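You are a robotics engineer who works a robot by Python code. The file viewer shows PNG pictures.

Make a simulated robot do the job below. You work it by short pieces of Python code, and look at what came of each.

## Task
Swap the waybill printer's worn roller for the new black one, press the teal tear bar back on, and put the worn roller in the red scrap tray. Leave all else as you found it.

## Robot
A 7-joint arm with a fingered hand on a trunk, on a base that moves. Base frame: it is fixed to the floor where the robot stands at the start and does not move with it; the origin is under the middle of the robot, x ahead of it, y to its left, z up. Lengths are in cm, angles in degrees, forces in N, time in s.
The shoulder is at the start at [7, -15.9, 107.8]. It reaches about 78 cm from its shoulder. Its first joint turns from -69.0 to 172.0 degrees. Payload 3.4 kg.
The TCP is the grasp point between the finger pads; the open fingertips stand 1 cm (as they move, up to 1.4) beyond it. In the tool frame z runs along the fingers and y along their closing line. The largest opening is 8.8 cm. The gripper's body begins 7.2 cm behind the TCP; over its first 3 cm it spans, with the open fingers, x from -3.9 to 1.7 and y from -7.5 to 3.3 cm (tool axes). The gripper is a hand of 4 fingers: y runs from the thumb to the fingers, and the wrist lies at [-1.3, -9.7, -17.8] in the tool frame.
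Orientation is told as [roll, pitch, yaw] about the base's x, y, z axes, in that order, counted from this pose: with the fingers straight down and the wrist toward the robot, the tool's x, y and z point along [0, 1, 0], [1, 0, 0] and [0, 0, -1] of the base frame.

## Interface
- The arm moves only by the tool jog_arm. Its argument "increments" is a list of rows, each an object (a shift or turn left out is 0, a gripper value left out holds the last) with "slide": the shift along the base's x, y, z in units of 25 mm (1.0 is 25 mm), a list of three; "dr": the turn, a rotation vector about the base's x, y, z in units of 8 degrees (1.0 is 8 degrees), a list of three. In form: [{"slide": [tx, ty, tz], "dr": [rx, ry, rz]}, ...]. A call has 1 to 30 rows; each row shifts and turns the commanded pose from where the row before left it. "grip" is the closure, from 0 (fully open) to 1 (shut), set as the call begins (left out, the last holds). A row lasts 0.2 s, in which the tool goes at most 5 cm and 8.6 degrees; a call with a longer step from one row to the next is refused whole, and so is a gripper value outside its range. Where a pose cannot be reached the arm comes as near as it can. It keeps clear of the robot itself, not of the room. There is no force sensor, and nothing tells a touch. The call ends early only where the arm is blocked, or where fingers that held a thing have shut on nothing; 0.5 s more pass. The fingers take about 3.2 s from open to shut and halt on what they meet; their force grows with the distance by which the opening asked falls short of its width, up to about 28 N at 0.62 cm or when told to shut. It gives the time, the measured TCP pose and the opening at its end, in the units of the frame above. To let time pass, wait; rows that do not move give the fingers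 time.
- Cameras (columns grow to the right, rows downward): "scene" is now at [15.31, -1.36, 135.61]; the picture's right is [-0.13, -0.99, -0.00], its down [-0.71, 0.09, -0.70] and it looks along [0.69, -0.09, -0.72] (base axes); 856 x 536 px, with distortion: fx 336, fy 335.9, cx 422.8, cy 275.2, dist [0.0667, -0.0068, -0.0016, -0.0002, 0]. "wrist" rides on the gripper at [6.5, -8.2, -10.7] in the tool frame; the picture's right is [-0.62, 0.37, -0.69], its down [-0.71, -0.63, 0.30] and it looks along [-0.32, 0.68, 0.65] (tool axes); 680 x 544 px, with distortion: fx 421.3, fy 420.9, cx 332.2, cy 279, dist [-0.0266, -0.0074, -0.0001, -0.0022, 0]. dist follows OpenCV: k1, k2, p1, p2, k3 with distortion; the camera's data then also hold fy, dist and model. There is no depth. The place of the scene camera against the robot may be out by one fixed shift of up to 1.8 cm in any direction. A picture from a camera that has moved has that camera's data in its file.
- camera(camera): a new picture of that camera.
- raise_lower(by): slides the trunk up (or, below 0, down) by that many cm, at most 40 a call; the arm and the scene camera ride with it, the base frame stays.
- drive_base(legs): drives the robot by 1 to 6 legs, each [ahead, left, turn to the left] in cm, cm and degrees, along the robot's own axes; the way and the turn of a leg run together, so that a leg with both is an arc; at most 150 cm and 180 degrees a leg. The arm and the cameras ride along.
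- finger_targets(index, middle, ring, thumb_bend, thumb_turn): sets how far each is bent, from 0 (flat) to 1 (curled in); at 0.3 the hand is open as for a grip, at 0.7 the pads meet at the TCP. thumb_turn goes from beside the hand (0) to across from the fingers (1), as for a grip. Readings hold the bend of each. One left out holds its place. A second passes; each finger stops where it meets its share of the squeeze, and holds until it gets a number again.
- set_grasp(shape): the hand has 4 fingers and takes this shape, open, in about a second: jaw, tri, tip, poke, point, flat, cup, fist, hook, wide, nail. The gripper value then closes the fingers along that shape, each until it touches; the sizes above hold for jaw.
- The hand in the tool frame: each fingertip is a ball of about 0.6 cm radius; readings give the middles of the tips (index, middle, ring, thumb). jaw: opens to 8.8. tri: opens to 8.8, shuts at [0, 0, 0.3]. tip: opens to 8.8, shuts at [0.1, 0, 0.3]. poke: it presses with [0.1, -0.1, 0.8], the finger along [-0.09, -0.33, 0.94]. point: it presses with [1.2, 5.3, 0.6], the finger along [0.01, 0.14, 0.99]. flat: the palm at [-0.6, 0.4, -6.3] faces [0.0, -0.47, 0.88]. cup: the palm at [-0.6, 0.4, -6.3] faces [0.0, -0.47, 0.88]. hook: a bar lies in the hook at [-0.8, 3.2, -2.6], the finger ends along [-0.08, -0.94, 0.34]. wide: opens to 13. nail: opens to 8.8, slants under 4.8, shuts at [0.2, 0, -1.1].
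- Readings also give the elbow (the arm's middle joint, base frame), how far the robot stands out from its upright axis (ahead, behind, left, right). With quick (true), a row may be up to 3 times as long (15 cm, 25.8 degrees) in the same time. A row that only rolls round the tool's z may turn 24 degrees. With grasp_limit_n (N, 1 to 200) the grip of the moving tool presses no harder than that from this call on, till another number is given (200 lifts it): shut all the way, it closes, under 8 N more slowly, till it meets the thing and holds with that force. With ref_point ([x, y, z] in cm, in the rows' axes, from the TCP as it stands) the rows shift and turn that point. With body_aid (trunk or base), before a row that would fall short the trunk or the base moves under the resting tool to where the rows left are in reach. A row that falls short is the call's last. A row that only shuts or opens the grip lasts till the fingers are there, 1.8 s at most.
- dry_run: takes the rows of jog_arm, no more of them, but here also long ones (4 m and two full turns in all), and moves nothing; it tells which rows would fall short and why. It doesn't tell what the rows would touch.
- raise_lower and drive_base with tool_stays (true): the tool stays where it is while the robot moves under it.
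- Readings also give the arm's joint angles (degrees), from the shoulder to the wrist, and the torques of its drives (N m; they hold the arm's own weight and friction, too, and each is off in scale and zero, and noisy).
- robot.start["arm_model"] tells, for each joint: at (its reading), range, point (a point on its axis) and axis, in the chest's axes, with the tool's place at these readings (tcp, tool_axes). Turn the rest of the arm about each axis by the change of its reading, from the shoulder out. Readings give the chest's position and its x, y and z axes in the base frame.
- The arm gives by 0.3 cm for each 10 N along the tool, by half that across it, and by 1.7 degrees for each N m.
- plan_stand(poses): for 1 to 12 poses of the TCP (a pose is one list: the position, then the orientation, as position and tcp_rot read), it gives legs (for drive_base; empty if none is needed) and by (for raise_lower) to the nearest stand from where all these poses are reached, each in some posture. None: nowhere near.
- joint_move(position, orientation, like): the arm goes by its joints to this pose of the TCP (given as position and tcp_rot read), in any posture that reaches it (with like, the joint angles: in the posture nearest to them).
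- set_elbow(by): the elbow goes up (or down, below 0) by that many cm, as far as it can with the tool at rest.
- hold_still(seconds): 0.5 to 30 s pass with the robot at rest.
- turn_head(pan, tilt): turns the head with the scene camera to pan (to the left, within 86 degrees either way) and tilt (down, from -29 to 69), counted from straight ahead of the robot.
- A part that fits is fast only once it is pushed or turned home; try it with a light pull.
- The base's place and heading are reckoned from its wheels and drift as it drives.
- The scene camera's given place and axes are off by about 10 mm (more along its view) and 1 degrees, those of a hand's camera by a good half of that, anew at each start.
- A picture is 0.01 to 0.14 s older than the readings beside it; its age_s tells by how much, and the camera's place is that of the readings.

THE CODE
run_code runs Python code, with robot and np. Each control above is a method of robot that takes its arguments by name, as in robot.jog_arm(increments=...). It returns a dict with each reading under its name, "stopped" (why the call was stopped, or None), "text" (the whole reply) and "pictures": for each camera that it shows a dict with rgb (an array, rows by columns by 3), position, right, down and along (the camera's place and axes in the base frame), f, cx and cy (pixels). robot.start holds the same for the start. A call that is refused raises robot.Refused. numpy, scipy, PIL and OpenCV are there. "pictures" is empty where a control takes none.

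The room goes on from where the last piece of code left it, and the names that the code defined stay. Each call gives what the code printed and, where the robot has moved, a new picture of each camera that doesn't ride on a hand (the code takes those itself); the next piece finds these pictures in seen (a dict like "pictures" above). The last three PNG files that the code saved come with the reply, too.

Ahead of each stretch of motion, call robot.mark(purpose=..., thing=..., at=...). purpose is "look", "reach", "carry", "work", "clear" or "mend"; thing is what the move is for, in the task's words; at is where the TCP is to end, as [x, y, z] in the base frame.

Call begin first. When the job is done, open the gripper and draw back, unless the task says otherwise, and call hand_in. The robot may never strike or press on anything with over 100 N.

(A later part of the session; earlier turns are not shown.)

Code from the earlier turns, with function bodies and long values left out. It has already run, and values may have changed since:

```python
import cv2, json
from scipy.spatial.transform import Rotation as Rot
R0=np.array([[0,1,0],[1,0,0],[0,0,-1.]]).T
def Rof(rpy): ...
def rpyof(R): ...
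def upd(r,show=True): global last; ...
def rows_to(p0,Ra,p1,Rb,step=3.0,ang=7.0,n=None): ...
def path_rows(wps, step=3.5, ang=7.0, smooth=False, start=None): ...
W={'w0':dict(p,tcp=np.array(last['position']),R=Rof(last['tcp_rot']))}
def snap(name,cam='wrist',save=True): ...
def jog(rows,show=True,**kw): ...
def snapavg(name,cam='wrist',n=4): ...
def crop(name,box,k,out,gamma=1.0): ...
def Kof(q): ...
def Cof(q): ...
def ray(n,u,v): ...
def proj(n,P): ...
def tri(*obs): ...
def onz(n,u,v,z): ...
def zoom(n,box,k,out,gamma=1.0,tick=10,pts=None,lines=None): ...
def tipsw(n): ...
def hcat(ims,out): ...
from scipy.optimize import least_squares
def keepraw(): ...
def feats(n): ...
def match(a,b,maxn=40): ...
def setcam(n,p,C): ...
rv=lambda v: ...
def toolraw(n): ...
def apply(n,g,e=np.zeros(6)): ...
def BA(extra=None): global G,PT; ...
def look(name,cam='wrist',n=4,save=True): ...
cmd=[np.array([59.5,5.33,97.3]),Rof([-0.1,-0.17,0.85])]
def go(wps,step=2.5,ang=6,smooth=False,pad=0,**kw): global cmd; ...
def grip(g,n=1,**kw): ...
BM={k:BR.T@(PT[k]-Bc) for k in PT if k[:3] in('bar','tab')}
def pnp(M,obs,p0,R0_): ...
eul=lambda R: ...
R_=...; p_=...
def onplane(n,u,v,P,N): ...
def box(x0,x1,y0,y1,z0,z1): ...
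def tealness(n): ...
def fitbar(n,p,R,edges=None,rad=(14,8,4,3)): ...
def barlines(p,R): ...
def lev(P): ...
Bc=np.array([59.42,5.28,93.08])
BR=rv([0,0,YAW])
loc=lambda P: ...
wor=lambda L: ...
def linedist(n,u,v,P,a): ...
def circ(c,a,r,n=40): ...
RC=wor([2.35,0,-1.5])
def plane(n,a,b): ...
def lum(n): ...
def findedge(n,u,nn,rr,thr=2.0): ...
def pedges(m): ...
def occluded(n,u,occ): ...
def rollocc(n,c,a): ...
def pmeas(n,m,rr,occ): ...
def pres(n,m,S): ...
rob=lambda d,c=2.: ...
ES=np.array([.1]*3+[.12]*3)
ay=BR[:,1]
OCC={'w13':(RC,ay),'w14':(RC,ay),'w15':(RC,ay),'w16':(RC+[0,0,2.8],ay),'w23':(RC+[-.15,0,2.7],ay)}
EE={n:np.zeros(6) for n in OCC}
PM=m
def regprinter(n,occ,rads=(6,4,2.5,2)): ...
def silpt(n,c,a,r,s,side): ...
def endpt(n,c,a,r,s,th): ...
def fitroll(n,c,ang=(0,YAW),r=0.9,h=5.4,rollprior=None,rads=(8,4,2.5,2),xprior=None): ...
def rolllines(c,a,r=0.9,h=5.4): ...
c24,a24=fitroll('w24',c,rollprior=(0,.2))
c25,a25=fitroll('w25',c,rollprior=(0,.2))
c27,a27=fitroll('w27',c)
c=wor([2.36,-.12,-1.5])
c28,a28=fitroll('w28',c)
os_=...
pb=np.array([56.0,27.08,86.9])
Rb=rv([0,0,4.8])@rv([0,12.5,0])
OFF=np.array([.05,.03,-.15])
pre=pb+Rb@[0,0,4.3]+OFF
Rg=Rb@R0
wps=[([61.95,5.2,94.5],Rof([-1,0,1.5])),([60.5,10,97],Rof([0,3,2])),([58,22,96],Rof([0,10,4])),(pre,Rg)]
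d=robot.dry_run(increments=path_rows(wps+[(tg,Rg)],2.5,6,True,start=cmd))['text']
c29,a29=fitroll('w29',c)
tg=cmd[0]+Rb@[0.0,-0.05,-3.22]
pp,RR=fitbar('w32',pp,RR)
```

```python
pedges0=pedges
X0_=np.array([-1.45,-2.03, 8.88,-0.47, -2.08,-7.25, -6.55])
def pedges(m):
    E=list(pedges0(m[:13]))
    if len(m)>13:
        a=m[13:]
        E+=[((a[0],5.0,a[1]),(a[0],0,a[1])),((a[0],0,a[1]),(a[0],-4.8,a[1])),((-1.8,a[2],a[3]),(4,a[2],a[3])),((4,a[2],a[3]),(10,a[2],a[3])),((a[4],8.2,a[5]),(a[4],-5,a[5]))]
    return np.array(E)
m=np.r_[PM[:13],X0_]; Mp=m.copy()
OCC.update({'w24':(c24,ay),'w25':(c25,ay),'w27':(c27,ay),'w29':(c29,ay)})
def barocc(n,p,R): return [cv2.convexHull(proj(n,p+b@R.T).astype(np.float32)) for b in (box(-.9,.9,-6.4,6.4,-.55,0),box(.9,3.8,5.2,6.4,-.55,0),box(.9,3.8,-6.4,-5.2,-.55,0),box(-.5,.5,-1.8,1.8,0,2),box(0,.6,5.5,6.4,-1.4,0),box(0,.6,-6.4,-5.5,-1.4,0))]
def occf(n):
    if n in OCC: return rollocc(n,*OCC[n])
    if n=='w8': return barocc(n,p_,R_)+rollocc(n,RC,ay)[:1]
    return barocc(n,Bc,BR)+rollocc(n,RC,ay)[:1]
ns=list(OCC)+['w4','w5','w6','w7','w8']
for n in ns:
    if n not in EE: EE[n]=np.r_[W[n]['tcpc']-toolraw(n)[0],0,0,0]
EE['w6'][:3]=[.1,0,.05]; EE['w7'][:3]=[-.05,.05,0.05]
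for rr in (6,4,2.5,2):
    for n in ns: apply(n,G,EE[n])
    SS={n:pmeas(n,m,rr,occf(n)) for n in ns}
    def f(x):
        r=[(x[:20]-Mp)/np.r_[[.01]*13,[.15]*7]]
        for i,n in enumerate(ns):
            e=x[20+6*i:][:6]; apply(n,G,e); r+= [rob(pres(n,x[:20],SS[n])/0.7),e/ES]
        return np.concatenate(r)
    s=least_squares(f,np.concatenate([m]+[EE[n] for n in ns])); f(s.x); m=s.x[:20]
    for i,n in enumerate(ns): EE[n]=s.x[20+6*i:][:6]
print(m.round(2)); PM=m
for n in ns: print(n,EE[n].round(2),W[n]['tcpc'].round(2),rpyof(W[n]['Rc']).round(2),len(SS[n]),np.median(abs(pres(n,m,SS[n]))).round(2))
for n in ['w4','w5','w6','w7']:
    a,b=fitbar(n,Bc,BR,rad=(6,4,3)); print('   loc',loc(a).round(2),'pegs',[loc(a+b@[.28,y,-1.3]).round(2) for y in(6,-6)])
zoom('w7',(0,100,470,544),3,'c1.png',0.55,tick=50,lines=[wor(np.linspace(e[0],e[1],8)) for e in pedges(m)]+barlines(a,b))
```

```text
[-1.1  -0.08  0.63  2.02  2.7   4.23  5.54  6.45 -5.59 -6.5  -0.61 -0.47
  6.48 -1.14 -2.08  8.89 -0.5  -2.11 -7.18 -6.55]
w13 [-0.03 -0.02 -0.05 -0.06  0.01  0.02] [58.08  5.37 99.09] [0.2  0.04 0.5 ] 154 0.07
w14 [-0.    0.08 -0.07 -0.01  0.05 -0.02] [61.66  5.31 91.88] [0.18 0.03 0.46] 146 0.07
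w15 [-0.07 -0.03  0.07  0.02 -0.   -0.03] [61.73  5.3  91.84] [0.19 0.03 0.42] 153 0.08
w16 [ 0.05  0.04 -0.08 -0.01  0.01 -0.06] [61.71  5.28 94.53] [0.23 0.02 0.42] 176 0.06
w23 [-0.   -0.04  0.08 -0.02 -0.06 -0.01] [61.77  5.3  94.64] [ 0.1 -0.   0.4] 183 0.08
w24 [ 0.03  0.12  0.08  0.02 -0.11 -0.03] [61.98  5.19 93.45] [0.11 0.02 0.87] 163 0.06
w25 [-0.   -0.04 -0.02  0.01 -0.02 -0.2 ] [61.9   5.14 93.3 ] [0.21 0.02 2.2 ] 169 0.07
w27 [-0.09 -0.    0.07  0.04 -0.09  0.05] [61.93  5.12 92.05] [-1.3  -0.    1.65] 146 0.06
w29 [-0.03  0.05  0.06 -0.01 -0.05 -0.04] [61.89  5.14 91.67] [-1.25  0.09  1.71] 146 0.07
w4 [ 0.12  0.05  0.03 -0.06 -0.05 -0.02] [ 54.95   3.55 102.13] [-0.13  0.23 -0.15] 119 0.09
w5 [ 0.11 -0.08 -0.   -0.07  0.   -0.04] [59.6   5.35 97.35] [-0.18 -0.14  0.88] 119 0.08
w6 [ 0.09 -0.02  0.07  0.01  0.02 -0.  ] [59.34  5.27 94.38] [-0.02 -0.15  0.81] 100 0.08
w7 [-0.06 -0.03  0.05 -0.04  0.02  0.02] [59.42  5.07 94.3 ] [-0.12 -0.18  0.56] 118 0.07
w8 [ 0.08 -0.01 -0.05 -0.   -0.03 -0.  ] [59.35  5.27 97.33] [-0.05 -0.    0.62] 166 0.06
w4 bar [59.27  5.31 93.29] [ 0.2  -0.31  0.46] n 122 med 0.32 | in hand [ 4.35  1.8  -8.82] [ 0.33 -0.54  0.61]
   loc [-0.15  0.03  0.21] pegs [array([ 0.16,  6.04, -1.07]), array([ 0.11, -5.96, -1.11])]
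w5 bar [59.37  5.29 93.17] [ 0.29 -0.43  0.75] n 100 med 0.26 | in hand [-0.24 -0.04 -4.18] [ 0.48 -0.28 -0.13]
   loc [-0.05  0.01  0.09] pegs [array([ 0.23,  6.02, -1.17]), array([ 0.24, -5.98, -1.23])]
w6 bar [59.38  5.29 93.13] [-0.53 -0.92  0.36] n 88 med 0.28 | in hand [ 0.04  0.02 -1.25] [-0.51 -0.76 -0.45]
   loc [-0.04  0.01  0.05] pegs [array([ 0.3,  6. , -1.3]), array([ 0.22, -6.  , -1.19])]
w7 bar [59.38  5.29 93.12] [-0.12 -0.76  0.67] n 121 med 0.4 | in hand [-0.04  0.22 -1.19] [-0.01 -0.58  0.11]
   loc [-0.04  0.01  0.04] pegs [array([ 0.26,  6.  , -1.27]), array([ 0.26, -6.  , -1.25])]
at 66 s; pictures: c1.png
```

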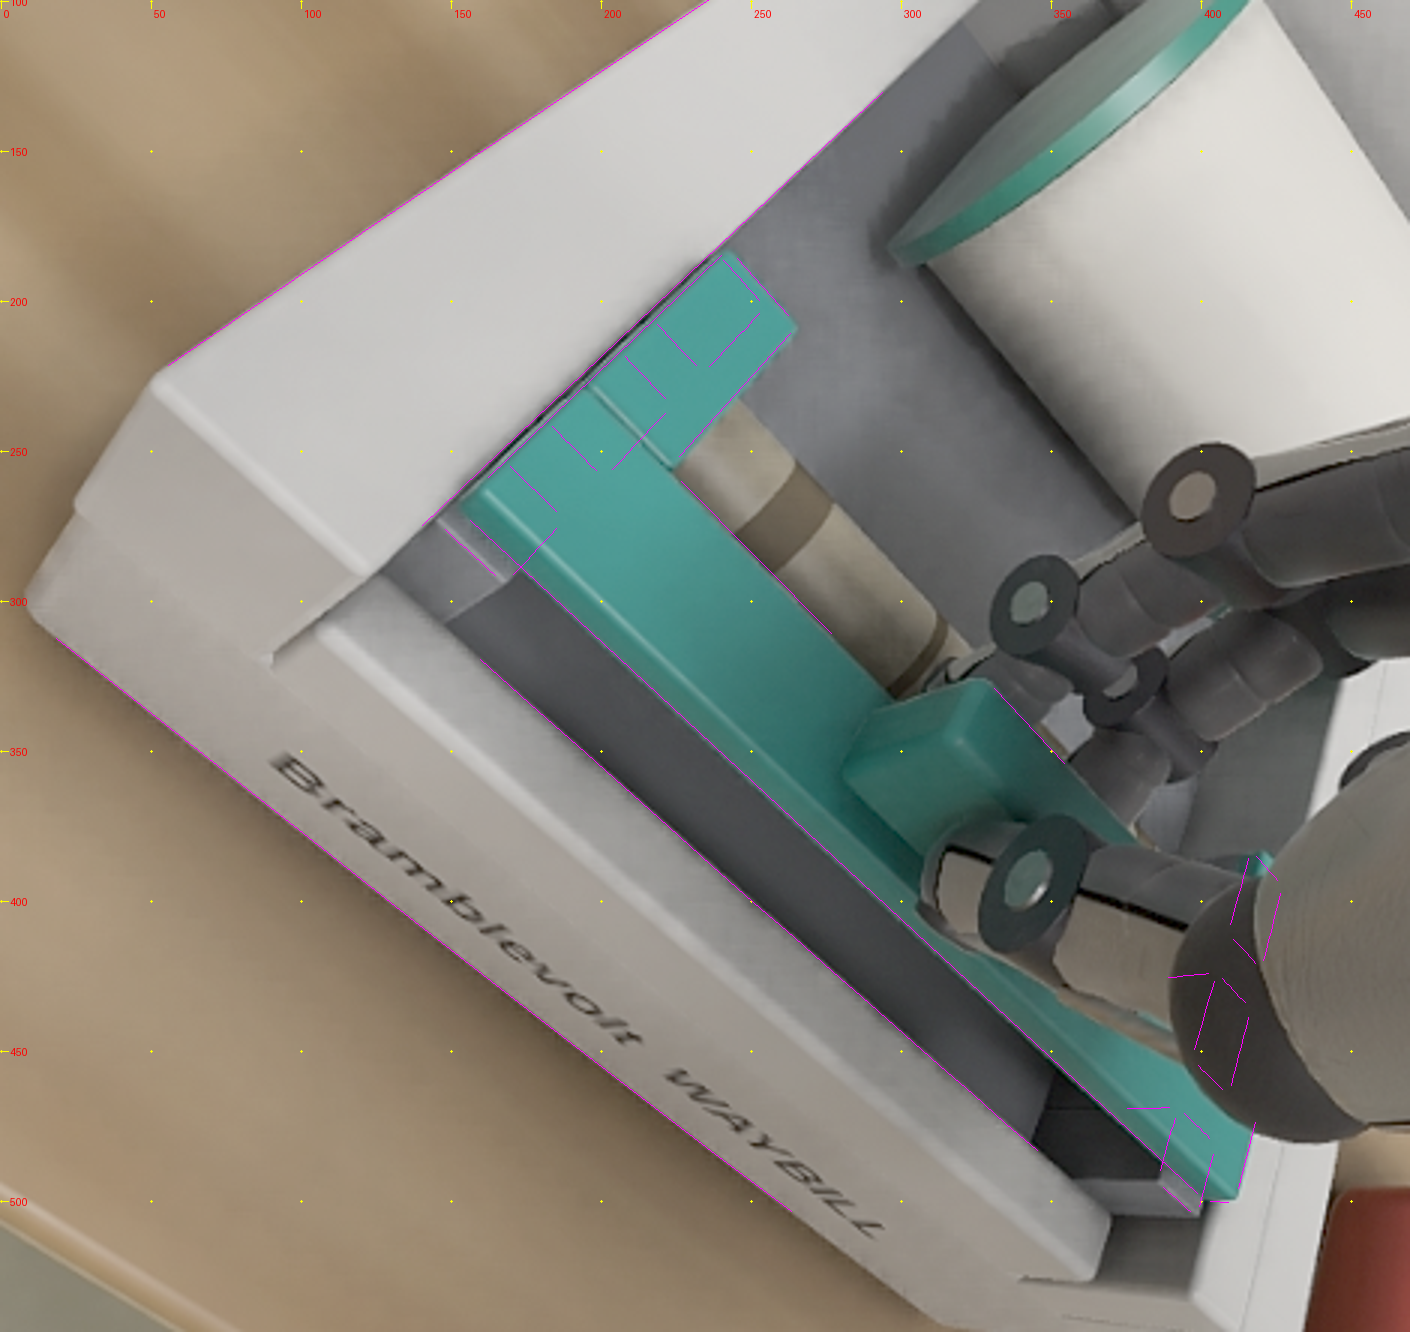

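```python
BP=np.array([59.38,5.29,93.12]); BQ=Rot.from_euler('xyz',[-.12,-.76,.67],degrees=True).as_matrix()
def hand_for(p_now,R_now,p_goal,R_goal,n):
    D=R_goal@R_now.T; t=W[n]['tcpc']
    return cmd[0]+(p_goal+D@(t-p_now))-t, D@cmd[1]
tg,Rg=hand_for(pp,RR,BP+[0,0,2.0],BQ,'w32'); print(tg,rpyof(Rg))
robot.mark(purpose='carry',thing='teal tear bar',at=[float(v) for v in (tg-[0,0,2]).round(2)])
r0=rpyof(cmd[1]); r1=rpyof(Rg)
go([(cmd[0]+[0.1,0,2.3],r0),([57,24.5,94.8],r0*.6+r1*.4),([58.3,16,97.3],r0*.2+r1*.8),([59.4,8,97.2],r1),(tg,Rg)],step=2.0,smooth=True)
def barcheck(n,p,R,show=True):
    look(n,save=False); p,R=fitbar(n,p,R); regprinter(n,lambda n:barocc(n,p,R)+rollocc(n,c29,ay)[:1]); p,R=fitbar(n,p,R,rad=(8,4,3))
    print('   off seat',((p-BP)@BR).round(2),eul(BQ.T@R),'pegs',[((p+R@[.28,y,-1.3]-BP-BQ@[.28,y,-1.3])@BR).round(2) for y in(6,-6)])
    if show: zoom(n,(60,140,470,544),3,'c1.png',0.55,tick=50,lines=barlines(p,R))
    return p,R
pp,RR=barcheck('w33',BP+[0,0,2.0],BQ)
```

```text
[59.68912526  5.31795153 96.2326094 ] [ 0.53261139  1.65465645 -0.86527472]
{'stopped': None, 'clock': 69.8, 'position': [59.57, 5.32, 96.3], 'tcp_rot': [0.8, 1.8, -0.9], 'width': 0.67, 'bend': [0.69, 0.69, 1.0, 0.64, 1.0], 'joint angles': [122.9, 68.6, 64.9, 115.2, 76.7, 66.0, -128.8], 'elbow': [27.46, -14.4, 113.66]}
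err [-0.12  0.    0.07] torques [6.48, -4.55, 3.63, -1.8, -0.4, -0.42, -0.03]
w33 tool from cam [59.53  5.25 96.36] [ 0.84  1.96 -0.82] tips [[0.77, 0.54, 0.27], [-0.8, 0.72, 0.26], [-2.18, -0.35, -5.52], [-0.01, -1.19, 0.25]]
w33 bar [59.16  5.33 95.14] [ 4.29 -0.05  1.6 ] n 118 med 0.21 | in hand [-0.33  0.06 -1.23] [ 3.37 -1.97  2.45]
w33 reg [ 0.1   0.14  0.05  0.01 -0.   -0.06] tcp [59.63  5.38 96.41] [ 0.85  1.96 -0.88] 137 0.08
w33 bar [59.26  5.47 95.19] [ 4.28 -0.03  1.53] n 118 med 0.22 | in hand [-0.33  0.06 -1.23] [ 3.35 -1.95  2.44]
   off seat [-0.12  0.18  2.07] [4.42 0.73 0.86] pegs [array([-0.22,  0.27,  2.53]), array([-0.04,  0.31,  1.61])]
at 70 s; pictures: scene, c1.png
```

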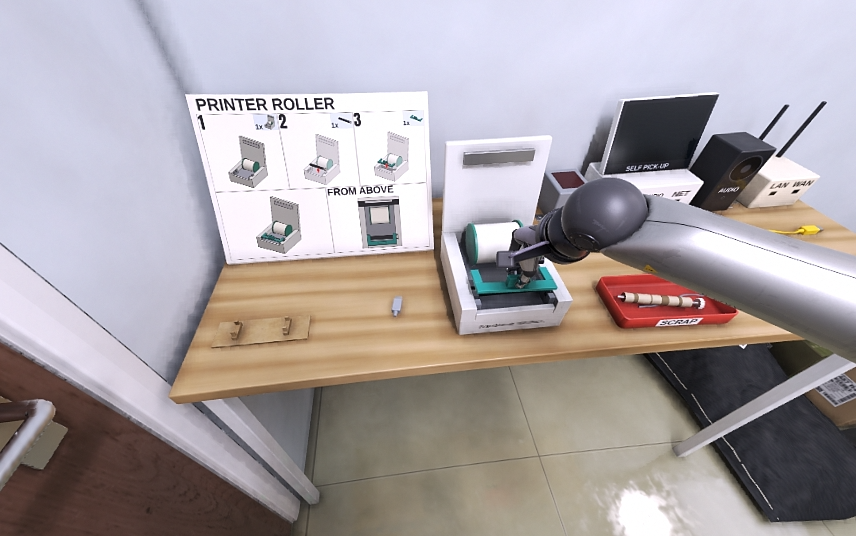

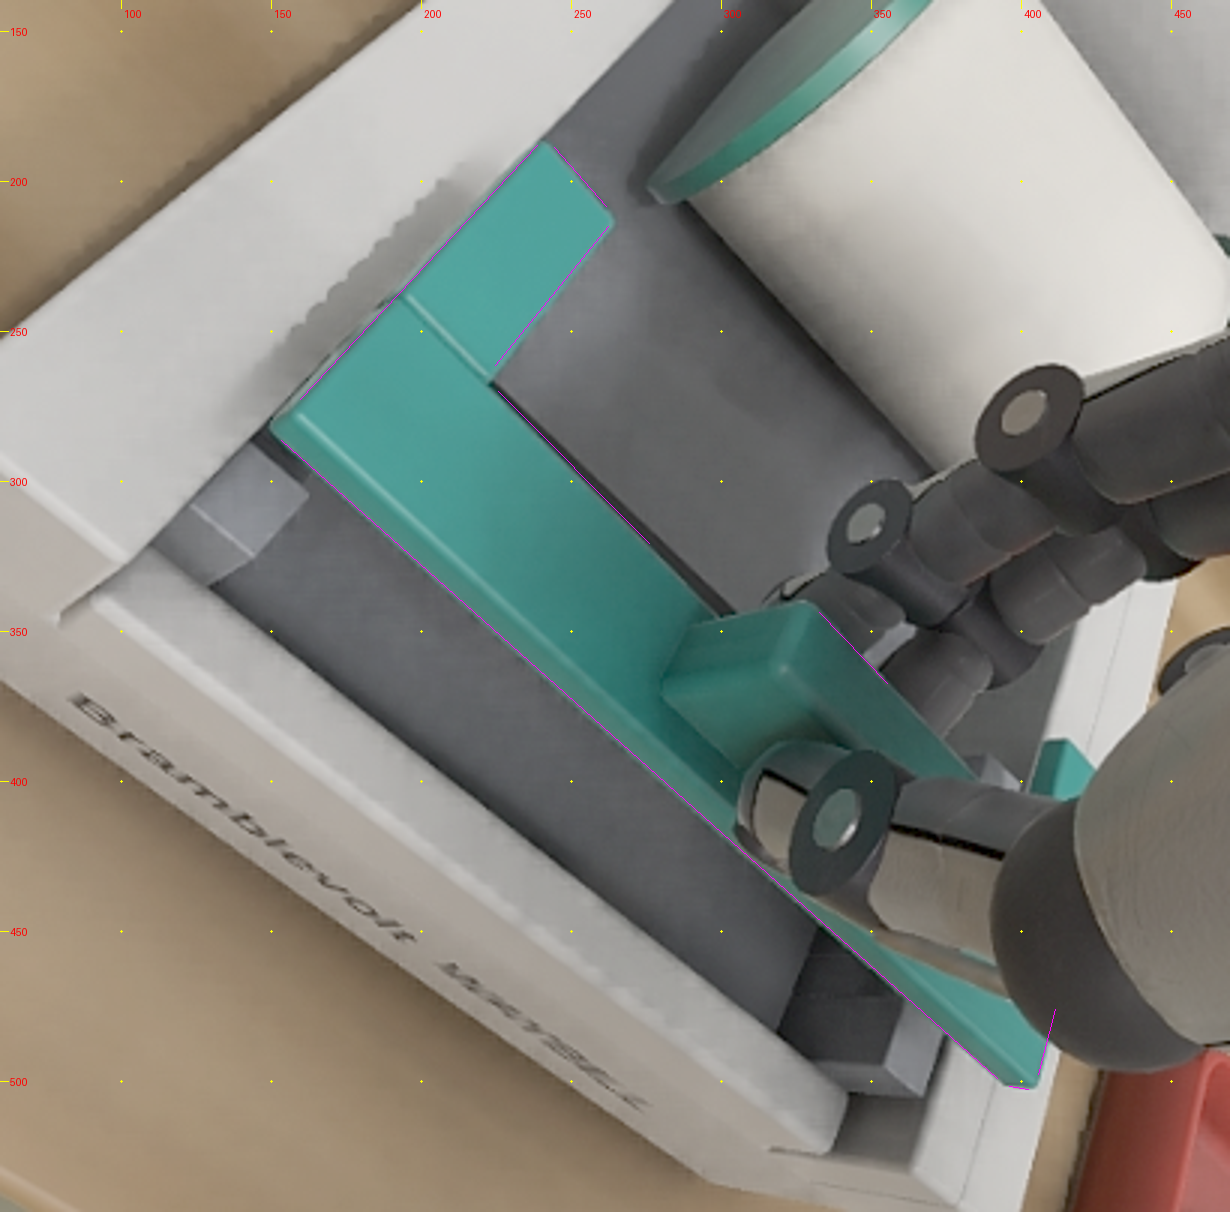

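```python
tg,Rg=hand_for(pp,RR,BP+[0,0,1.15],BQ,'w33'); print(tg,rpyof(Rg))
go([(tg,Rg)],step=0.35,ang=1.6)
pp,RR=barcheck('w34',BP+[0,0,1.15],BQ)
```

```text
[59.78948542  5.22392315 95.31703316] [-3.83726848  0.73540486 -1.84330075]
{'stopped': None, 'clock': 71.1, 'position': [59.7, 5.15, 95.31], 'tcp_rot': [-3.6, 0.9, -2.0], 'width': 0.67, 'bend': [0.69, 0.69, 1.0, 0.64, 1.0], 'joint angles': [122.6, 66.7, 63.4, 116.6, 71.4, 67.9, -125.3], 'elbow': [28.39, -14.13, 113.88]}
err [-0.09 -0.07 -0.01] torques [6.5, -4.27, 3.43, -1.24, -0.47, -0.29, 0.06]
w34 tool from cam [59.8   5.18 95.47] [-3.78  0.96 -2.  ] tips [[0.77, 0.54, 0.27], [-0.8, 0.72, 0.26], [-2.18, -0.35, -5.52], [-0.01, -1.19, 0.25]]
w34 bar [59.45  5.18 94.25] [ 0.   -1.37  0.69] n 118 med 0.21 | in hand [-0.33  0.07 -1.22] [ 3.74 -2.5   2.54]
w34 reg [-0.03 -0.01  0.02 -0.08  0.05  0.02] tcp [59.77  5.17 95.49] [-3.87  1.   -1.99] 146 0.08
w34 bar [59.41  5.17 94.28] [-0.16 -1.49  0.67] n 116 med 0.17 | in hand [-0.34  0.07 -1.21] [ 3.66 -2.67  2.49]
   off seat [ 0.03 -0.12  1.16] [-0.04 -0.73  0.  ] pegs [array([ 0.05, -0.12,  1.16]), array([ 0.05, -0.12,  1.17])]
at 71 s; pictures: scene, c1.png
```

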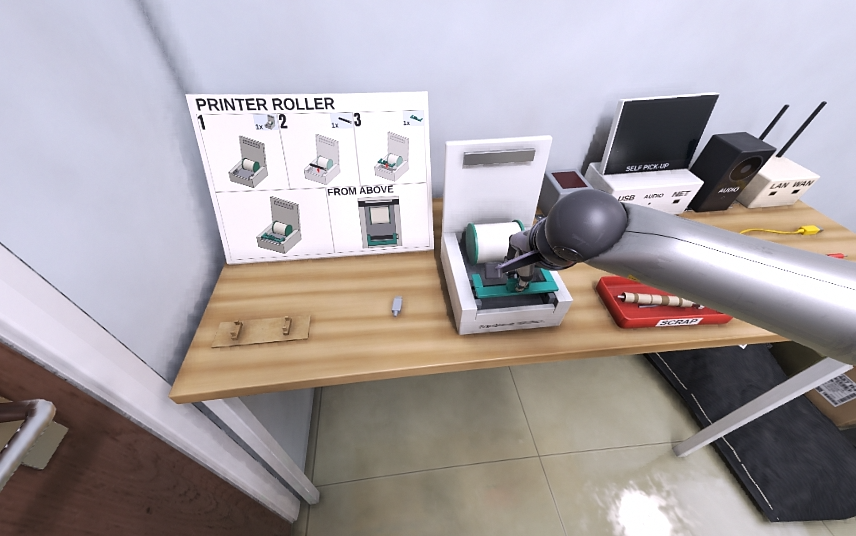

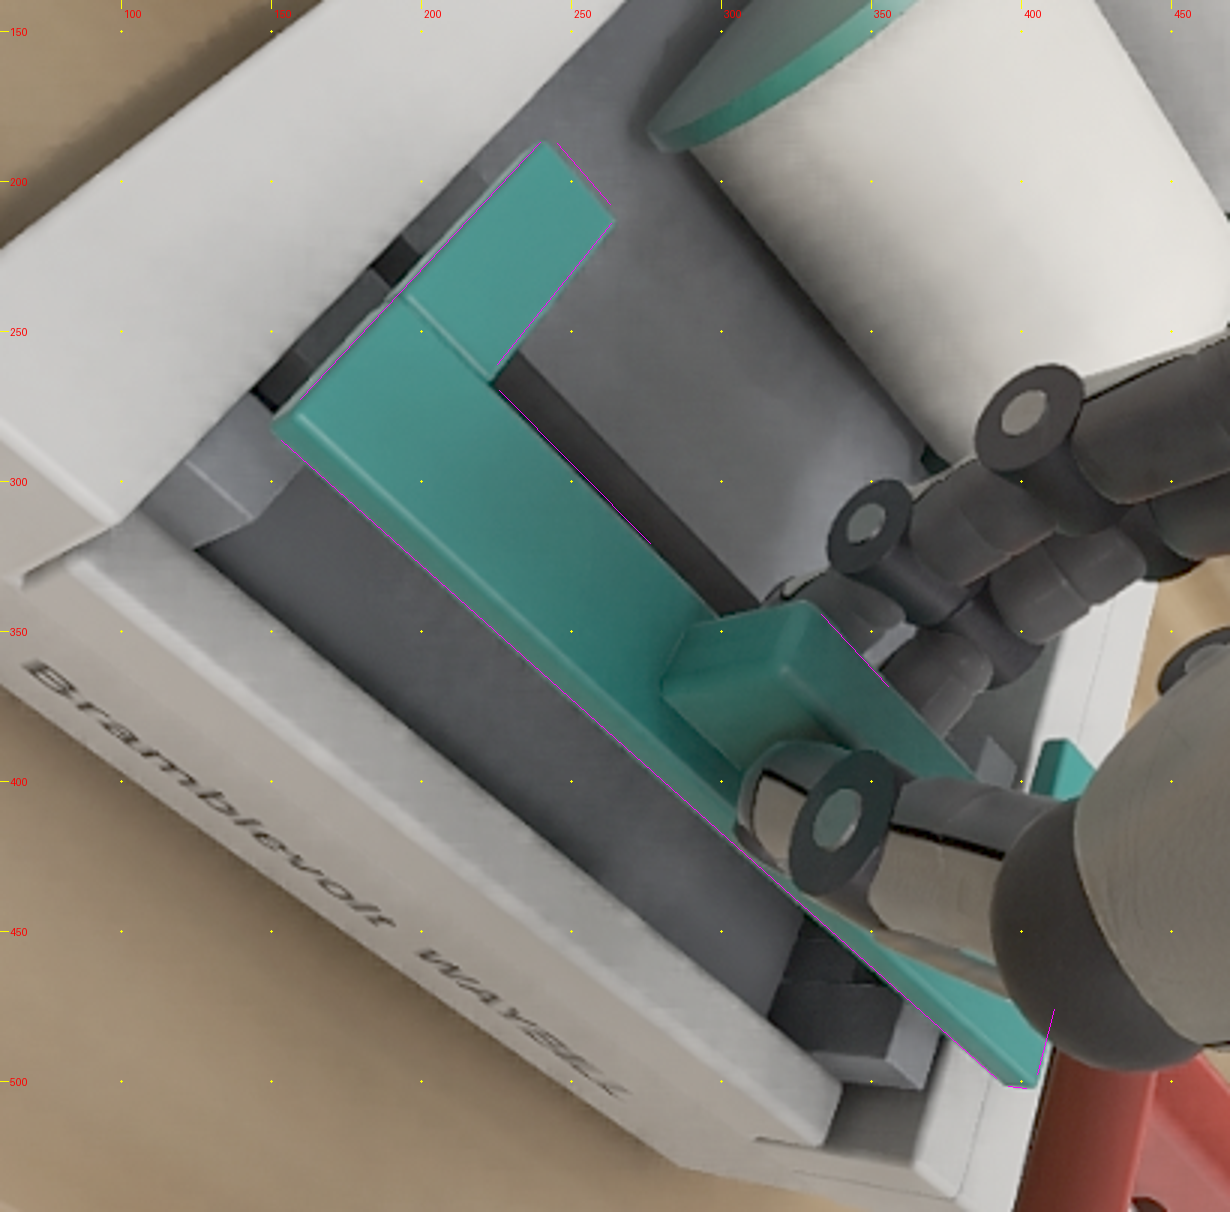

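```python
c0=cmd[0].copy(); Rg=rv([0,.4,0])@cmd[1]
go([(c0+[-.02,.11,-.12],Rg),(c0+[-.02,.11,-.8],Rg)],step=0.17)
pp,RR=barcheck('w35',BP+[0,0,.4],BQ)
```

```text
{'stopped': None, 'clock': 72.4, 'position': [59.57, 5.13, 94.57], 'tcp_rot': [-3.6, 0.9, -2.0], 'width': 0.67, 'bend': [0.69, 0.69, 1.0, 0.64, 1.0], 'joint angles': [121.9, 66.7, 62.7, 117.0, 70.2, 67.1, -124.4], 'elbow': [28.2, -14.3, 113.66]}
err [-0.2  -0.2   0.05] torques [6.5, -4.1, 3.64, -1.22, -0.46, -0.37, 0.06]
w35 tool from cam [59.8   5.29 94.69] [-3.78  0.97 -2.02] tips [[0.77, 0.54, 0.27], [-0.8, 0.72, 0.26], [-2.18, -0.35, -5.52], [-0.01, -1.19, 0.25]]
w35 bar [59.42  5.3  93.46] [ 1.13 -1.38  0.77] n 110 med 0.46 | in hand [-0.35  0.08 -1.24] [ 4.86 -2.53  2.64]
w35 reg [-0.05 -0.01  0.03 -0.07  0.05  0.05] tcp [59.74  5.28 94.73] [-3.85  1.02 -1.98] 130 0.11
w35 bar [59.36  5.29 93.55] [-0.07 -1.67  0.64] n 111 med 0.25 | in hand [-0.36  0.07 -1.18] [ 3.73 -2.85  2.44]
   off seat [-0.02 -0.    0.43] [ 0.05 -0.91 -0.03] pegs [array([ 0.01, -0.  ,  0.44]), array([ 0.  , -0.  ,  0.43])]
at 72 s; pictures: scene, c1.png
```

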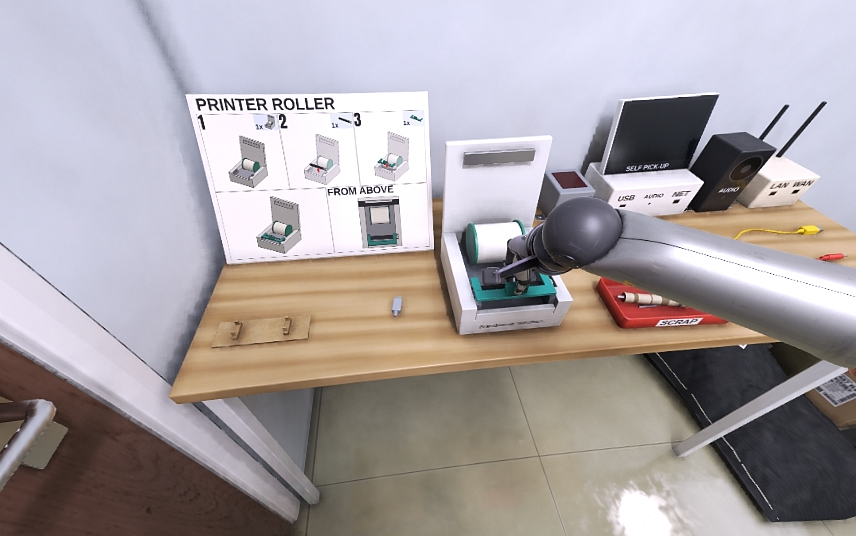

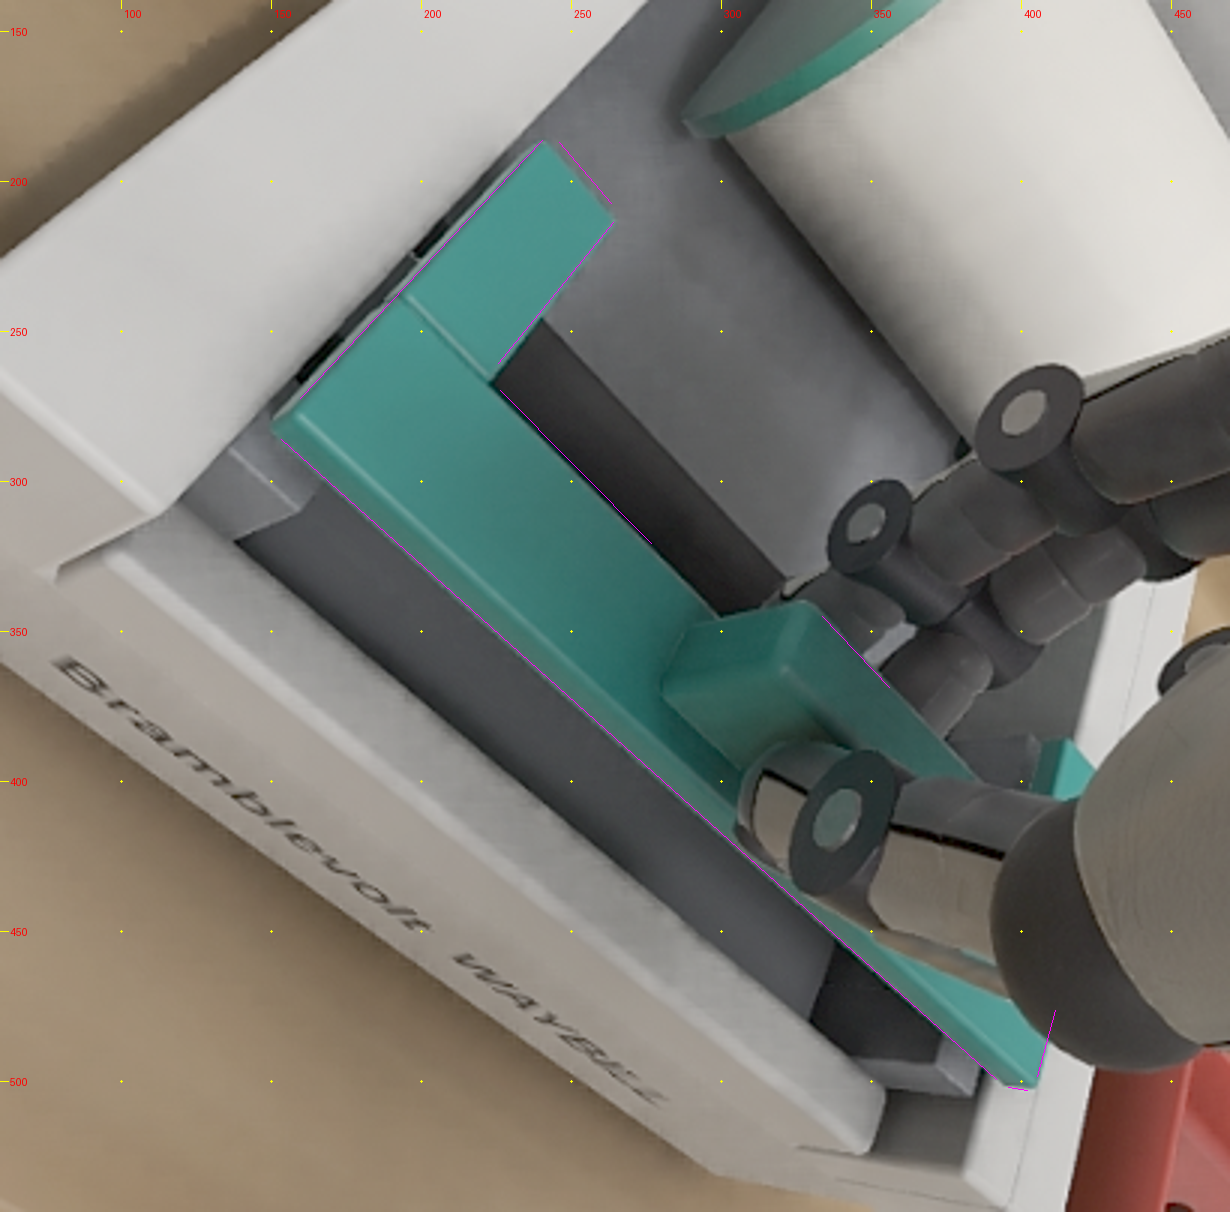

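```python
c1=cmd[0].copy(); Rg=rv([0,.6,0])@cmd[1]
robot.mark(purpose='work',thing='teal tear bar',at=[float(v) for v in (c1-[0,0,1.0]).round(2)])
go([(c1+[0.02,0,-1.0],Rg)],step=0.17,pad=1,grip=1.0,grasp_limit_n=15)
pp,RR=barcheck('w36',BP+[0,0,.1],BQ)
```

```text
{'stopped': None, 'clock': 73.8, 'position': [59.73, 5.28, 94.11], 'tcp_rot': [-3.5, 0.9, -2.0], 'width': 0.55, 'bend': [0.7, 0.7, 1.0, 0.65, 1.0], 'joint angles': [121.3, 66.5, 62.3, 116.8, 69.9, 66.3, -124.0], 'elbow': [28.54, -14.09, 113.53]}
err [-0.06 -0.05  0.59] torques [3.49, -4.07, 0.9, 0.25, 0.54, 0.2, 0.02]
w36 tool from cam [59.74  5.32 94.21] [-3.66  1.1  -1.89] tips [[0.74, 0.58, 0.35], [-0.72, 0.61, 0.31], [-2.18, -0.35, -5.52], [-0.07, -1.09, 0.19]]
w36 bar [59.36  5.26 93.08] [ 0.01 -0.26  0.63] n 113 med 0.44 | in hand [-0.36  0.01 -1.14] [ 3.62 -1.51  2.43]
w36 reg [-0.01  0.05  0.05 -0.14 -0.05 -0.06] tcp [59.73  5.37 94.26] [-3.8   1.05 -1.95] 121 0.12
w36 bar [59.35  5.31 93.13] [-0.05 -0.23  0.61] n 113 med 0.46 | in hand [-0.35  0.01 -1.14] [ 3.7  -1.44  2.47]
   off seat [-0.03  0.02  0.01] [ 0.07  0.53 -0.06] pegs [array([-0.04,  0.02,  0.02]), array([-0.05,  0.02,  0.  ])]
at 74 s; pictures: scene, c1.png
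```

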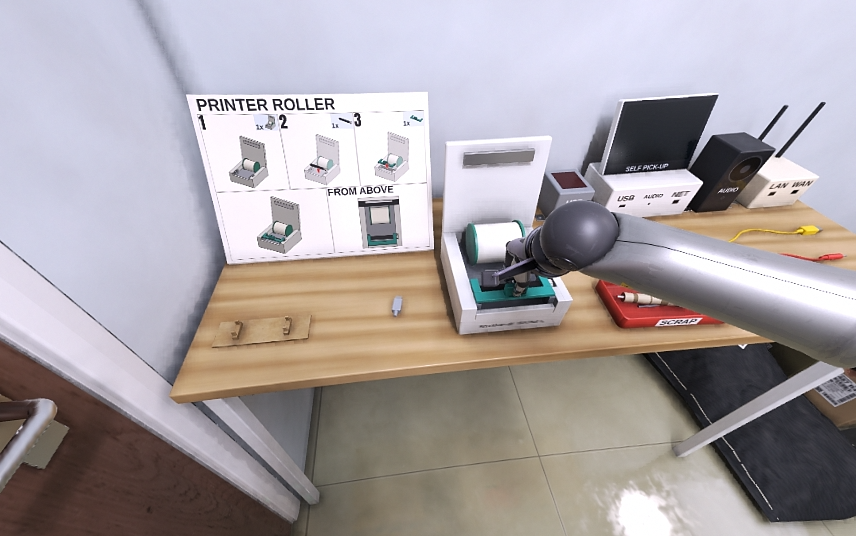

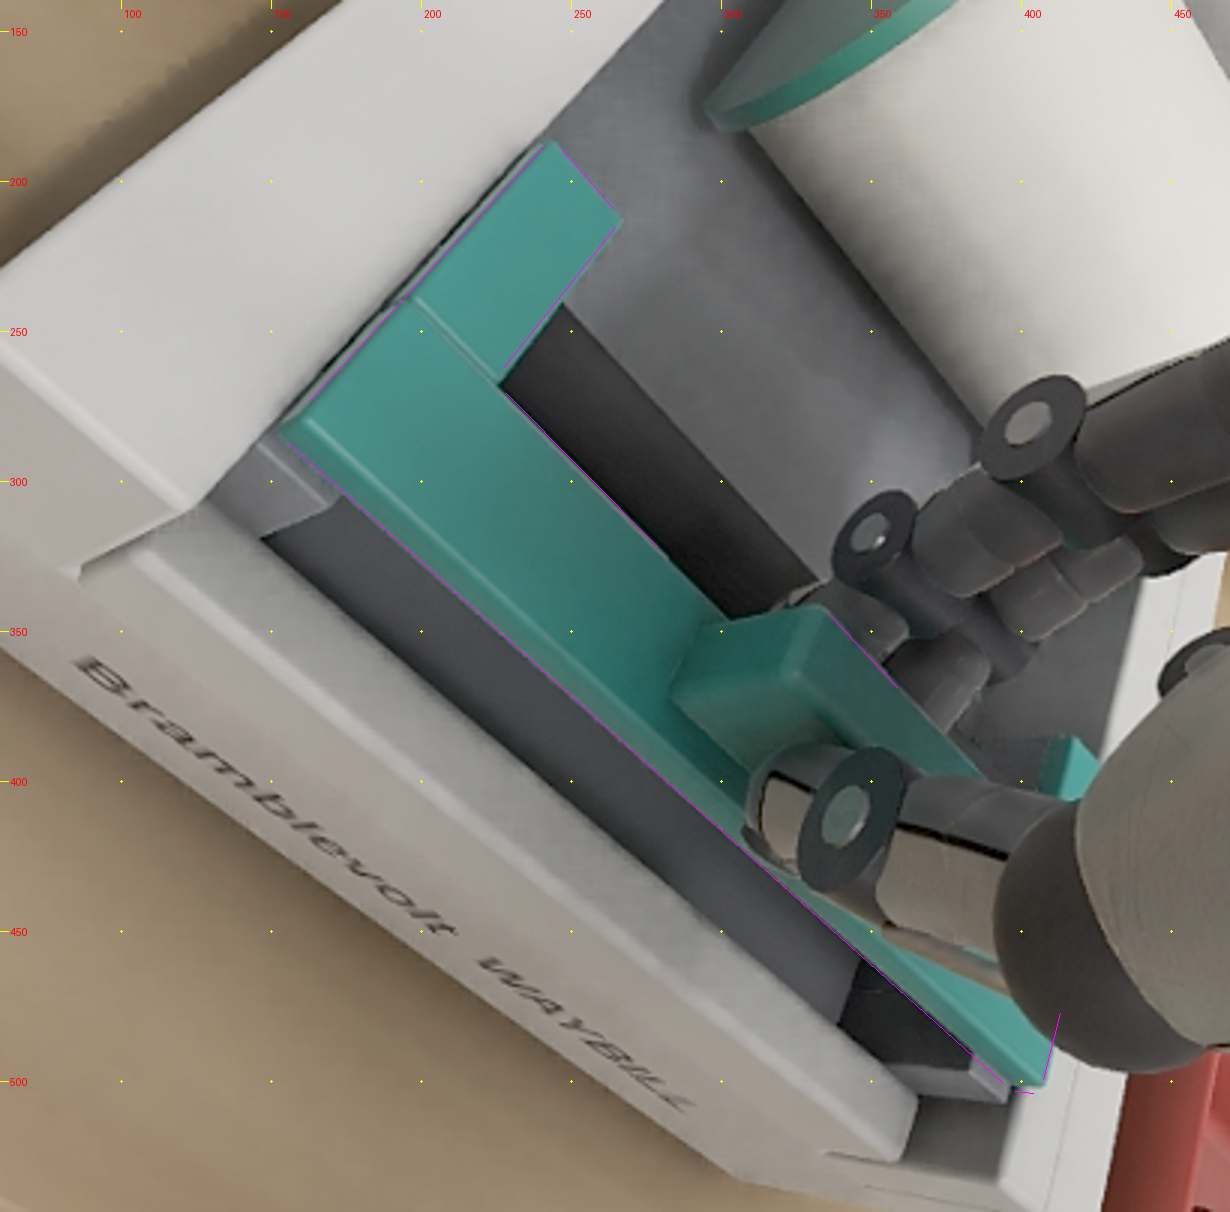

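```python
robot.mark(purpose='work',thing='teal tear bar',at=[float(v) for v in (c1+[0.02,0,-0.3]).round(2)])
go([(c1+[0.02,0,-0.31],cmd[1])],step=0.17,pad=1)
pp,RR=barcheck('w37',BP+[0,0,.05],BQ)
```

```text
{'stopped': None, 'clock': 75.4, 'position': [59.72, 5.34, 94.26], 'tcp_rot': [-3.6, 1.4, -2.0], 'width': 0.54, 'bend': [0.7, 0.7, 1.0, 0.65, 1.0], 'joint angles': [121.6, 66.5, 62.3, 116.7, 70.5, 66.7, -124.5], 'elbow': [28.55, -13.92, 113.81]}
err [-0.07  0.01  0.05] torques [7.11, -3.76, 3.49, -1.29, -0.44, 0.11, 0.0]
w37 tool from cam [59.67  5.28 94.45] [-3.74  1.48 -1.88] tips [[0.74, 0.58, 0.35], [-0.68, 0.77, 0.3], [-2.18, -0.35, -5.52], [-0.07, -1.09, 0.19]]
w37 bar [59.33  5.26 93.16] [1.02 0.01 0.98] n 115 med 0.37 | in hand [-0.31  0.06 -1.3 ] [ 4.68 -1.65  2.77]
w37 reg [ 0.05  0.05 -0.08 -0.11 -0.03 -0.03] tcp [59.73  5.33 94.37] [-3.85  1.45 -1.92] 125 0.09
w37 bar [59.33  5.32 93.18] [0.13 0.03 0.61] n 115 med 0.43 | in hand [-0.36  0.05 -1.2 ] [ 3.91 -1.58  2.43]
   off seat [-0.05  0.03  0.06] [ 0.24  0.79 -0.06] pegs [array([-0.06,  0.03,  0.09]), array([-0.07,  0.03,  0.04])]
at 75 s; pictures: scene, c1.png
```

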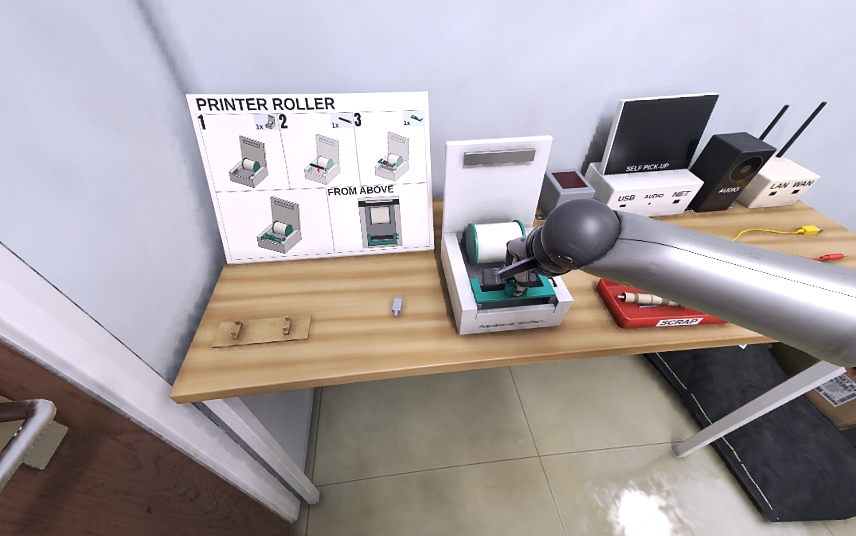

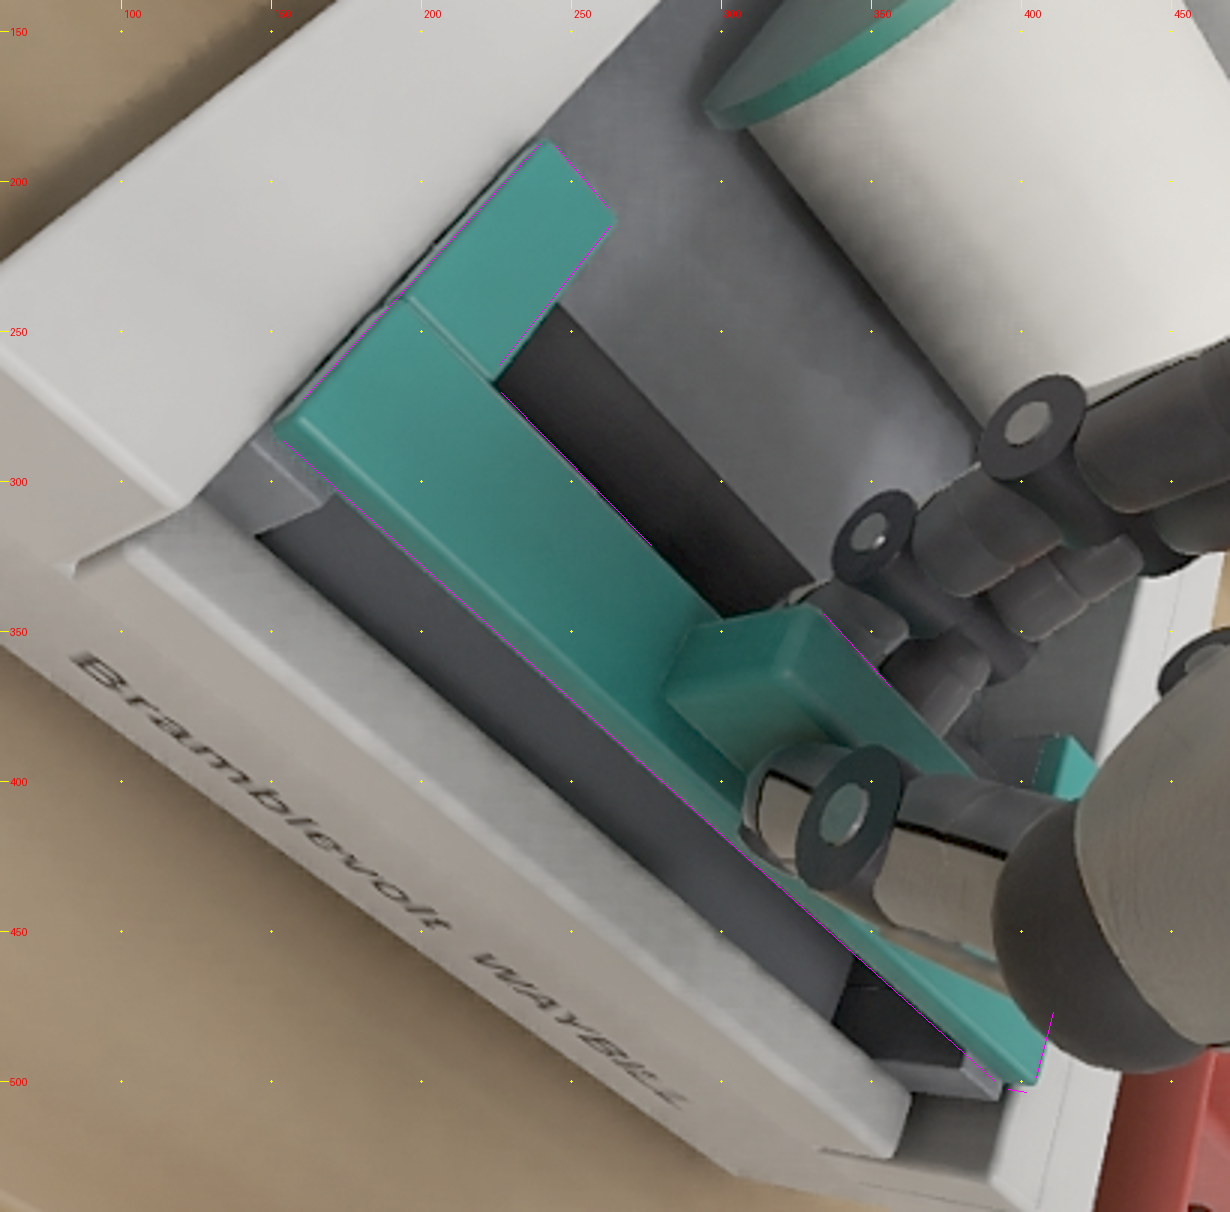

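```python
def bardz(n):
    out=[]
    for a,b in [((3.78,6.2,0),(3.78,5.4,0)),((0.89,5.0,0),(0.89,2.8,0)),((-0.89,5.2,-0.48),(-0.89,1.5,-0.48)),((-0.89,-1.5,-0.48),(-0.89,-5.2,-0.48))]:
        L=np.linspace(a,b,20); uv=proj(n,BP+L@BQ.T); du=(proj(n,BP+[0,0,.1]+L@BQ.T)-uv)*10; t=uv[-1]-uv[0]; t/=np.linalg.norm(t); nn=np.array([-t[1],t[0]]); v=[]
        for u,d in zip(uv,du):
            e=findedge(n,u,nn,9 if n=='w35' else 4)
            if e is not None: v.append(((e-u)@nn)/(d@nn))
        out.append(round(float(np.median(v)),3) if v else None)
    print(n,'dz',out,'hand z',W[n]['tcpc'][2].round(2))
go([(cmd[0]+[0,0,0.12],cmd[1])],step=0.17,pad=1)
pp,RR=barcheck('w38',BP+[0,0,.05],BQ)
for n in ['w5','w6','w7','w35','w36','w37','w38']: bardz(n)
```

```text
{'stopped': None, 'clock': 75.8, 'position': [59.72, 5.34, 94.28], 'tcp_rot': [-3.6, 1.4, -2.0], 'width': 0.54, 'bend': [0.7, 0.7, 1.0, 0.65, 1.0], 'joint angles': [121.7, 66.4, 62.4, 116.8, 70.6, 66.8, -124.4], 'elbow': [28.55, -13.92, 113.81]}
err [-0.07  0.01 -0.05] torques [7.63, -4.62, 3.98, -1.29, -0.33, -0.02, -0.03]
w38 tool from cam [59.66  5.28 94.46] [-3.74  1.51 -1.91] tips [[0.74, 0.58, 0.35], [-0.68, 0.77, 0.3], [-2.18, -0.35, -5.52], [-0.07, -1.09, 0.19]]
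w38 bar [59.27  5.27 93.29] [0.29 0.36 0.77] n 114 med 0.44 | in hand [-0.36  0.05 -1.18] [ 3.96 -1.32  2.6 ]
w38 reg [ 0.05  0.05 -0.08 -0.1  -0.05 -0.08] tcp [59.72  5.34 94.39] [-3.84  1.45 -1.99] 127 0.1
w38 bar [59.32  5.32 93.21] [0.25 0.35 0.69] n 115 med 0.33 | in hand [-0.36  0.05 -1.18] [ 4.01 -1.28  2.61]
   off seat [-0.06  0.03  0.09] [0.37 1.11 0.03] pegs [array([-0.09,  0.04,  0.13]), array([-0.08,  0.04,  0.05])]
w5 dz [0.035, -0.014, 0.001, -0.012] hand z 97.35
w6 dz [0.0, -0.026, -0.013, -0.014] hand z 94.38
w7 dz [-0.007, -0.034, -0.024, -0.022] hand z 94.3
w35 dz [0.339, 0.344, 0.375, 0.38] hand z 94.73
w36 dz [-0.038, -0.037, -0.059, 0.015] hand z 94.26
w37 dz [-0.019, -0.032, -0.049, 0.019] hand z 94.37
w38 dz [-0.015, -0.038, -0.045, 0.023] hand z 94.39
at 76 s; pictures: scene, c1.png
```

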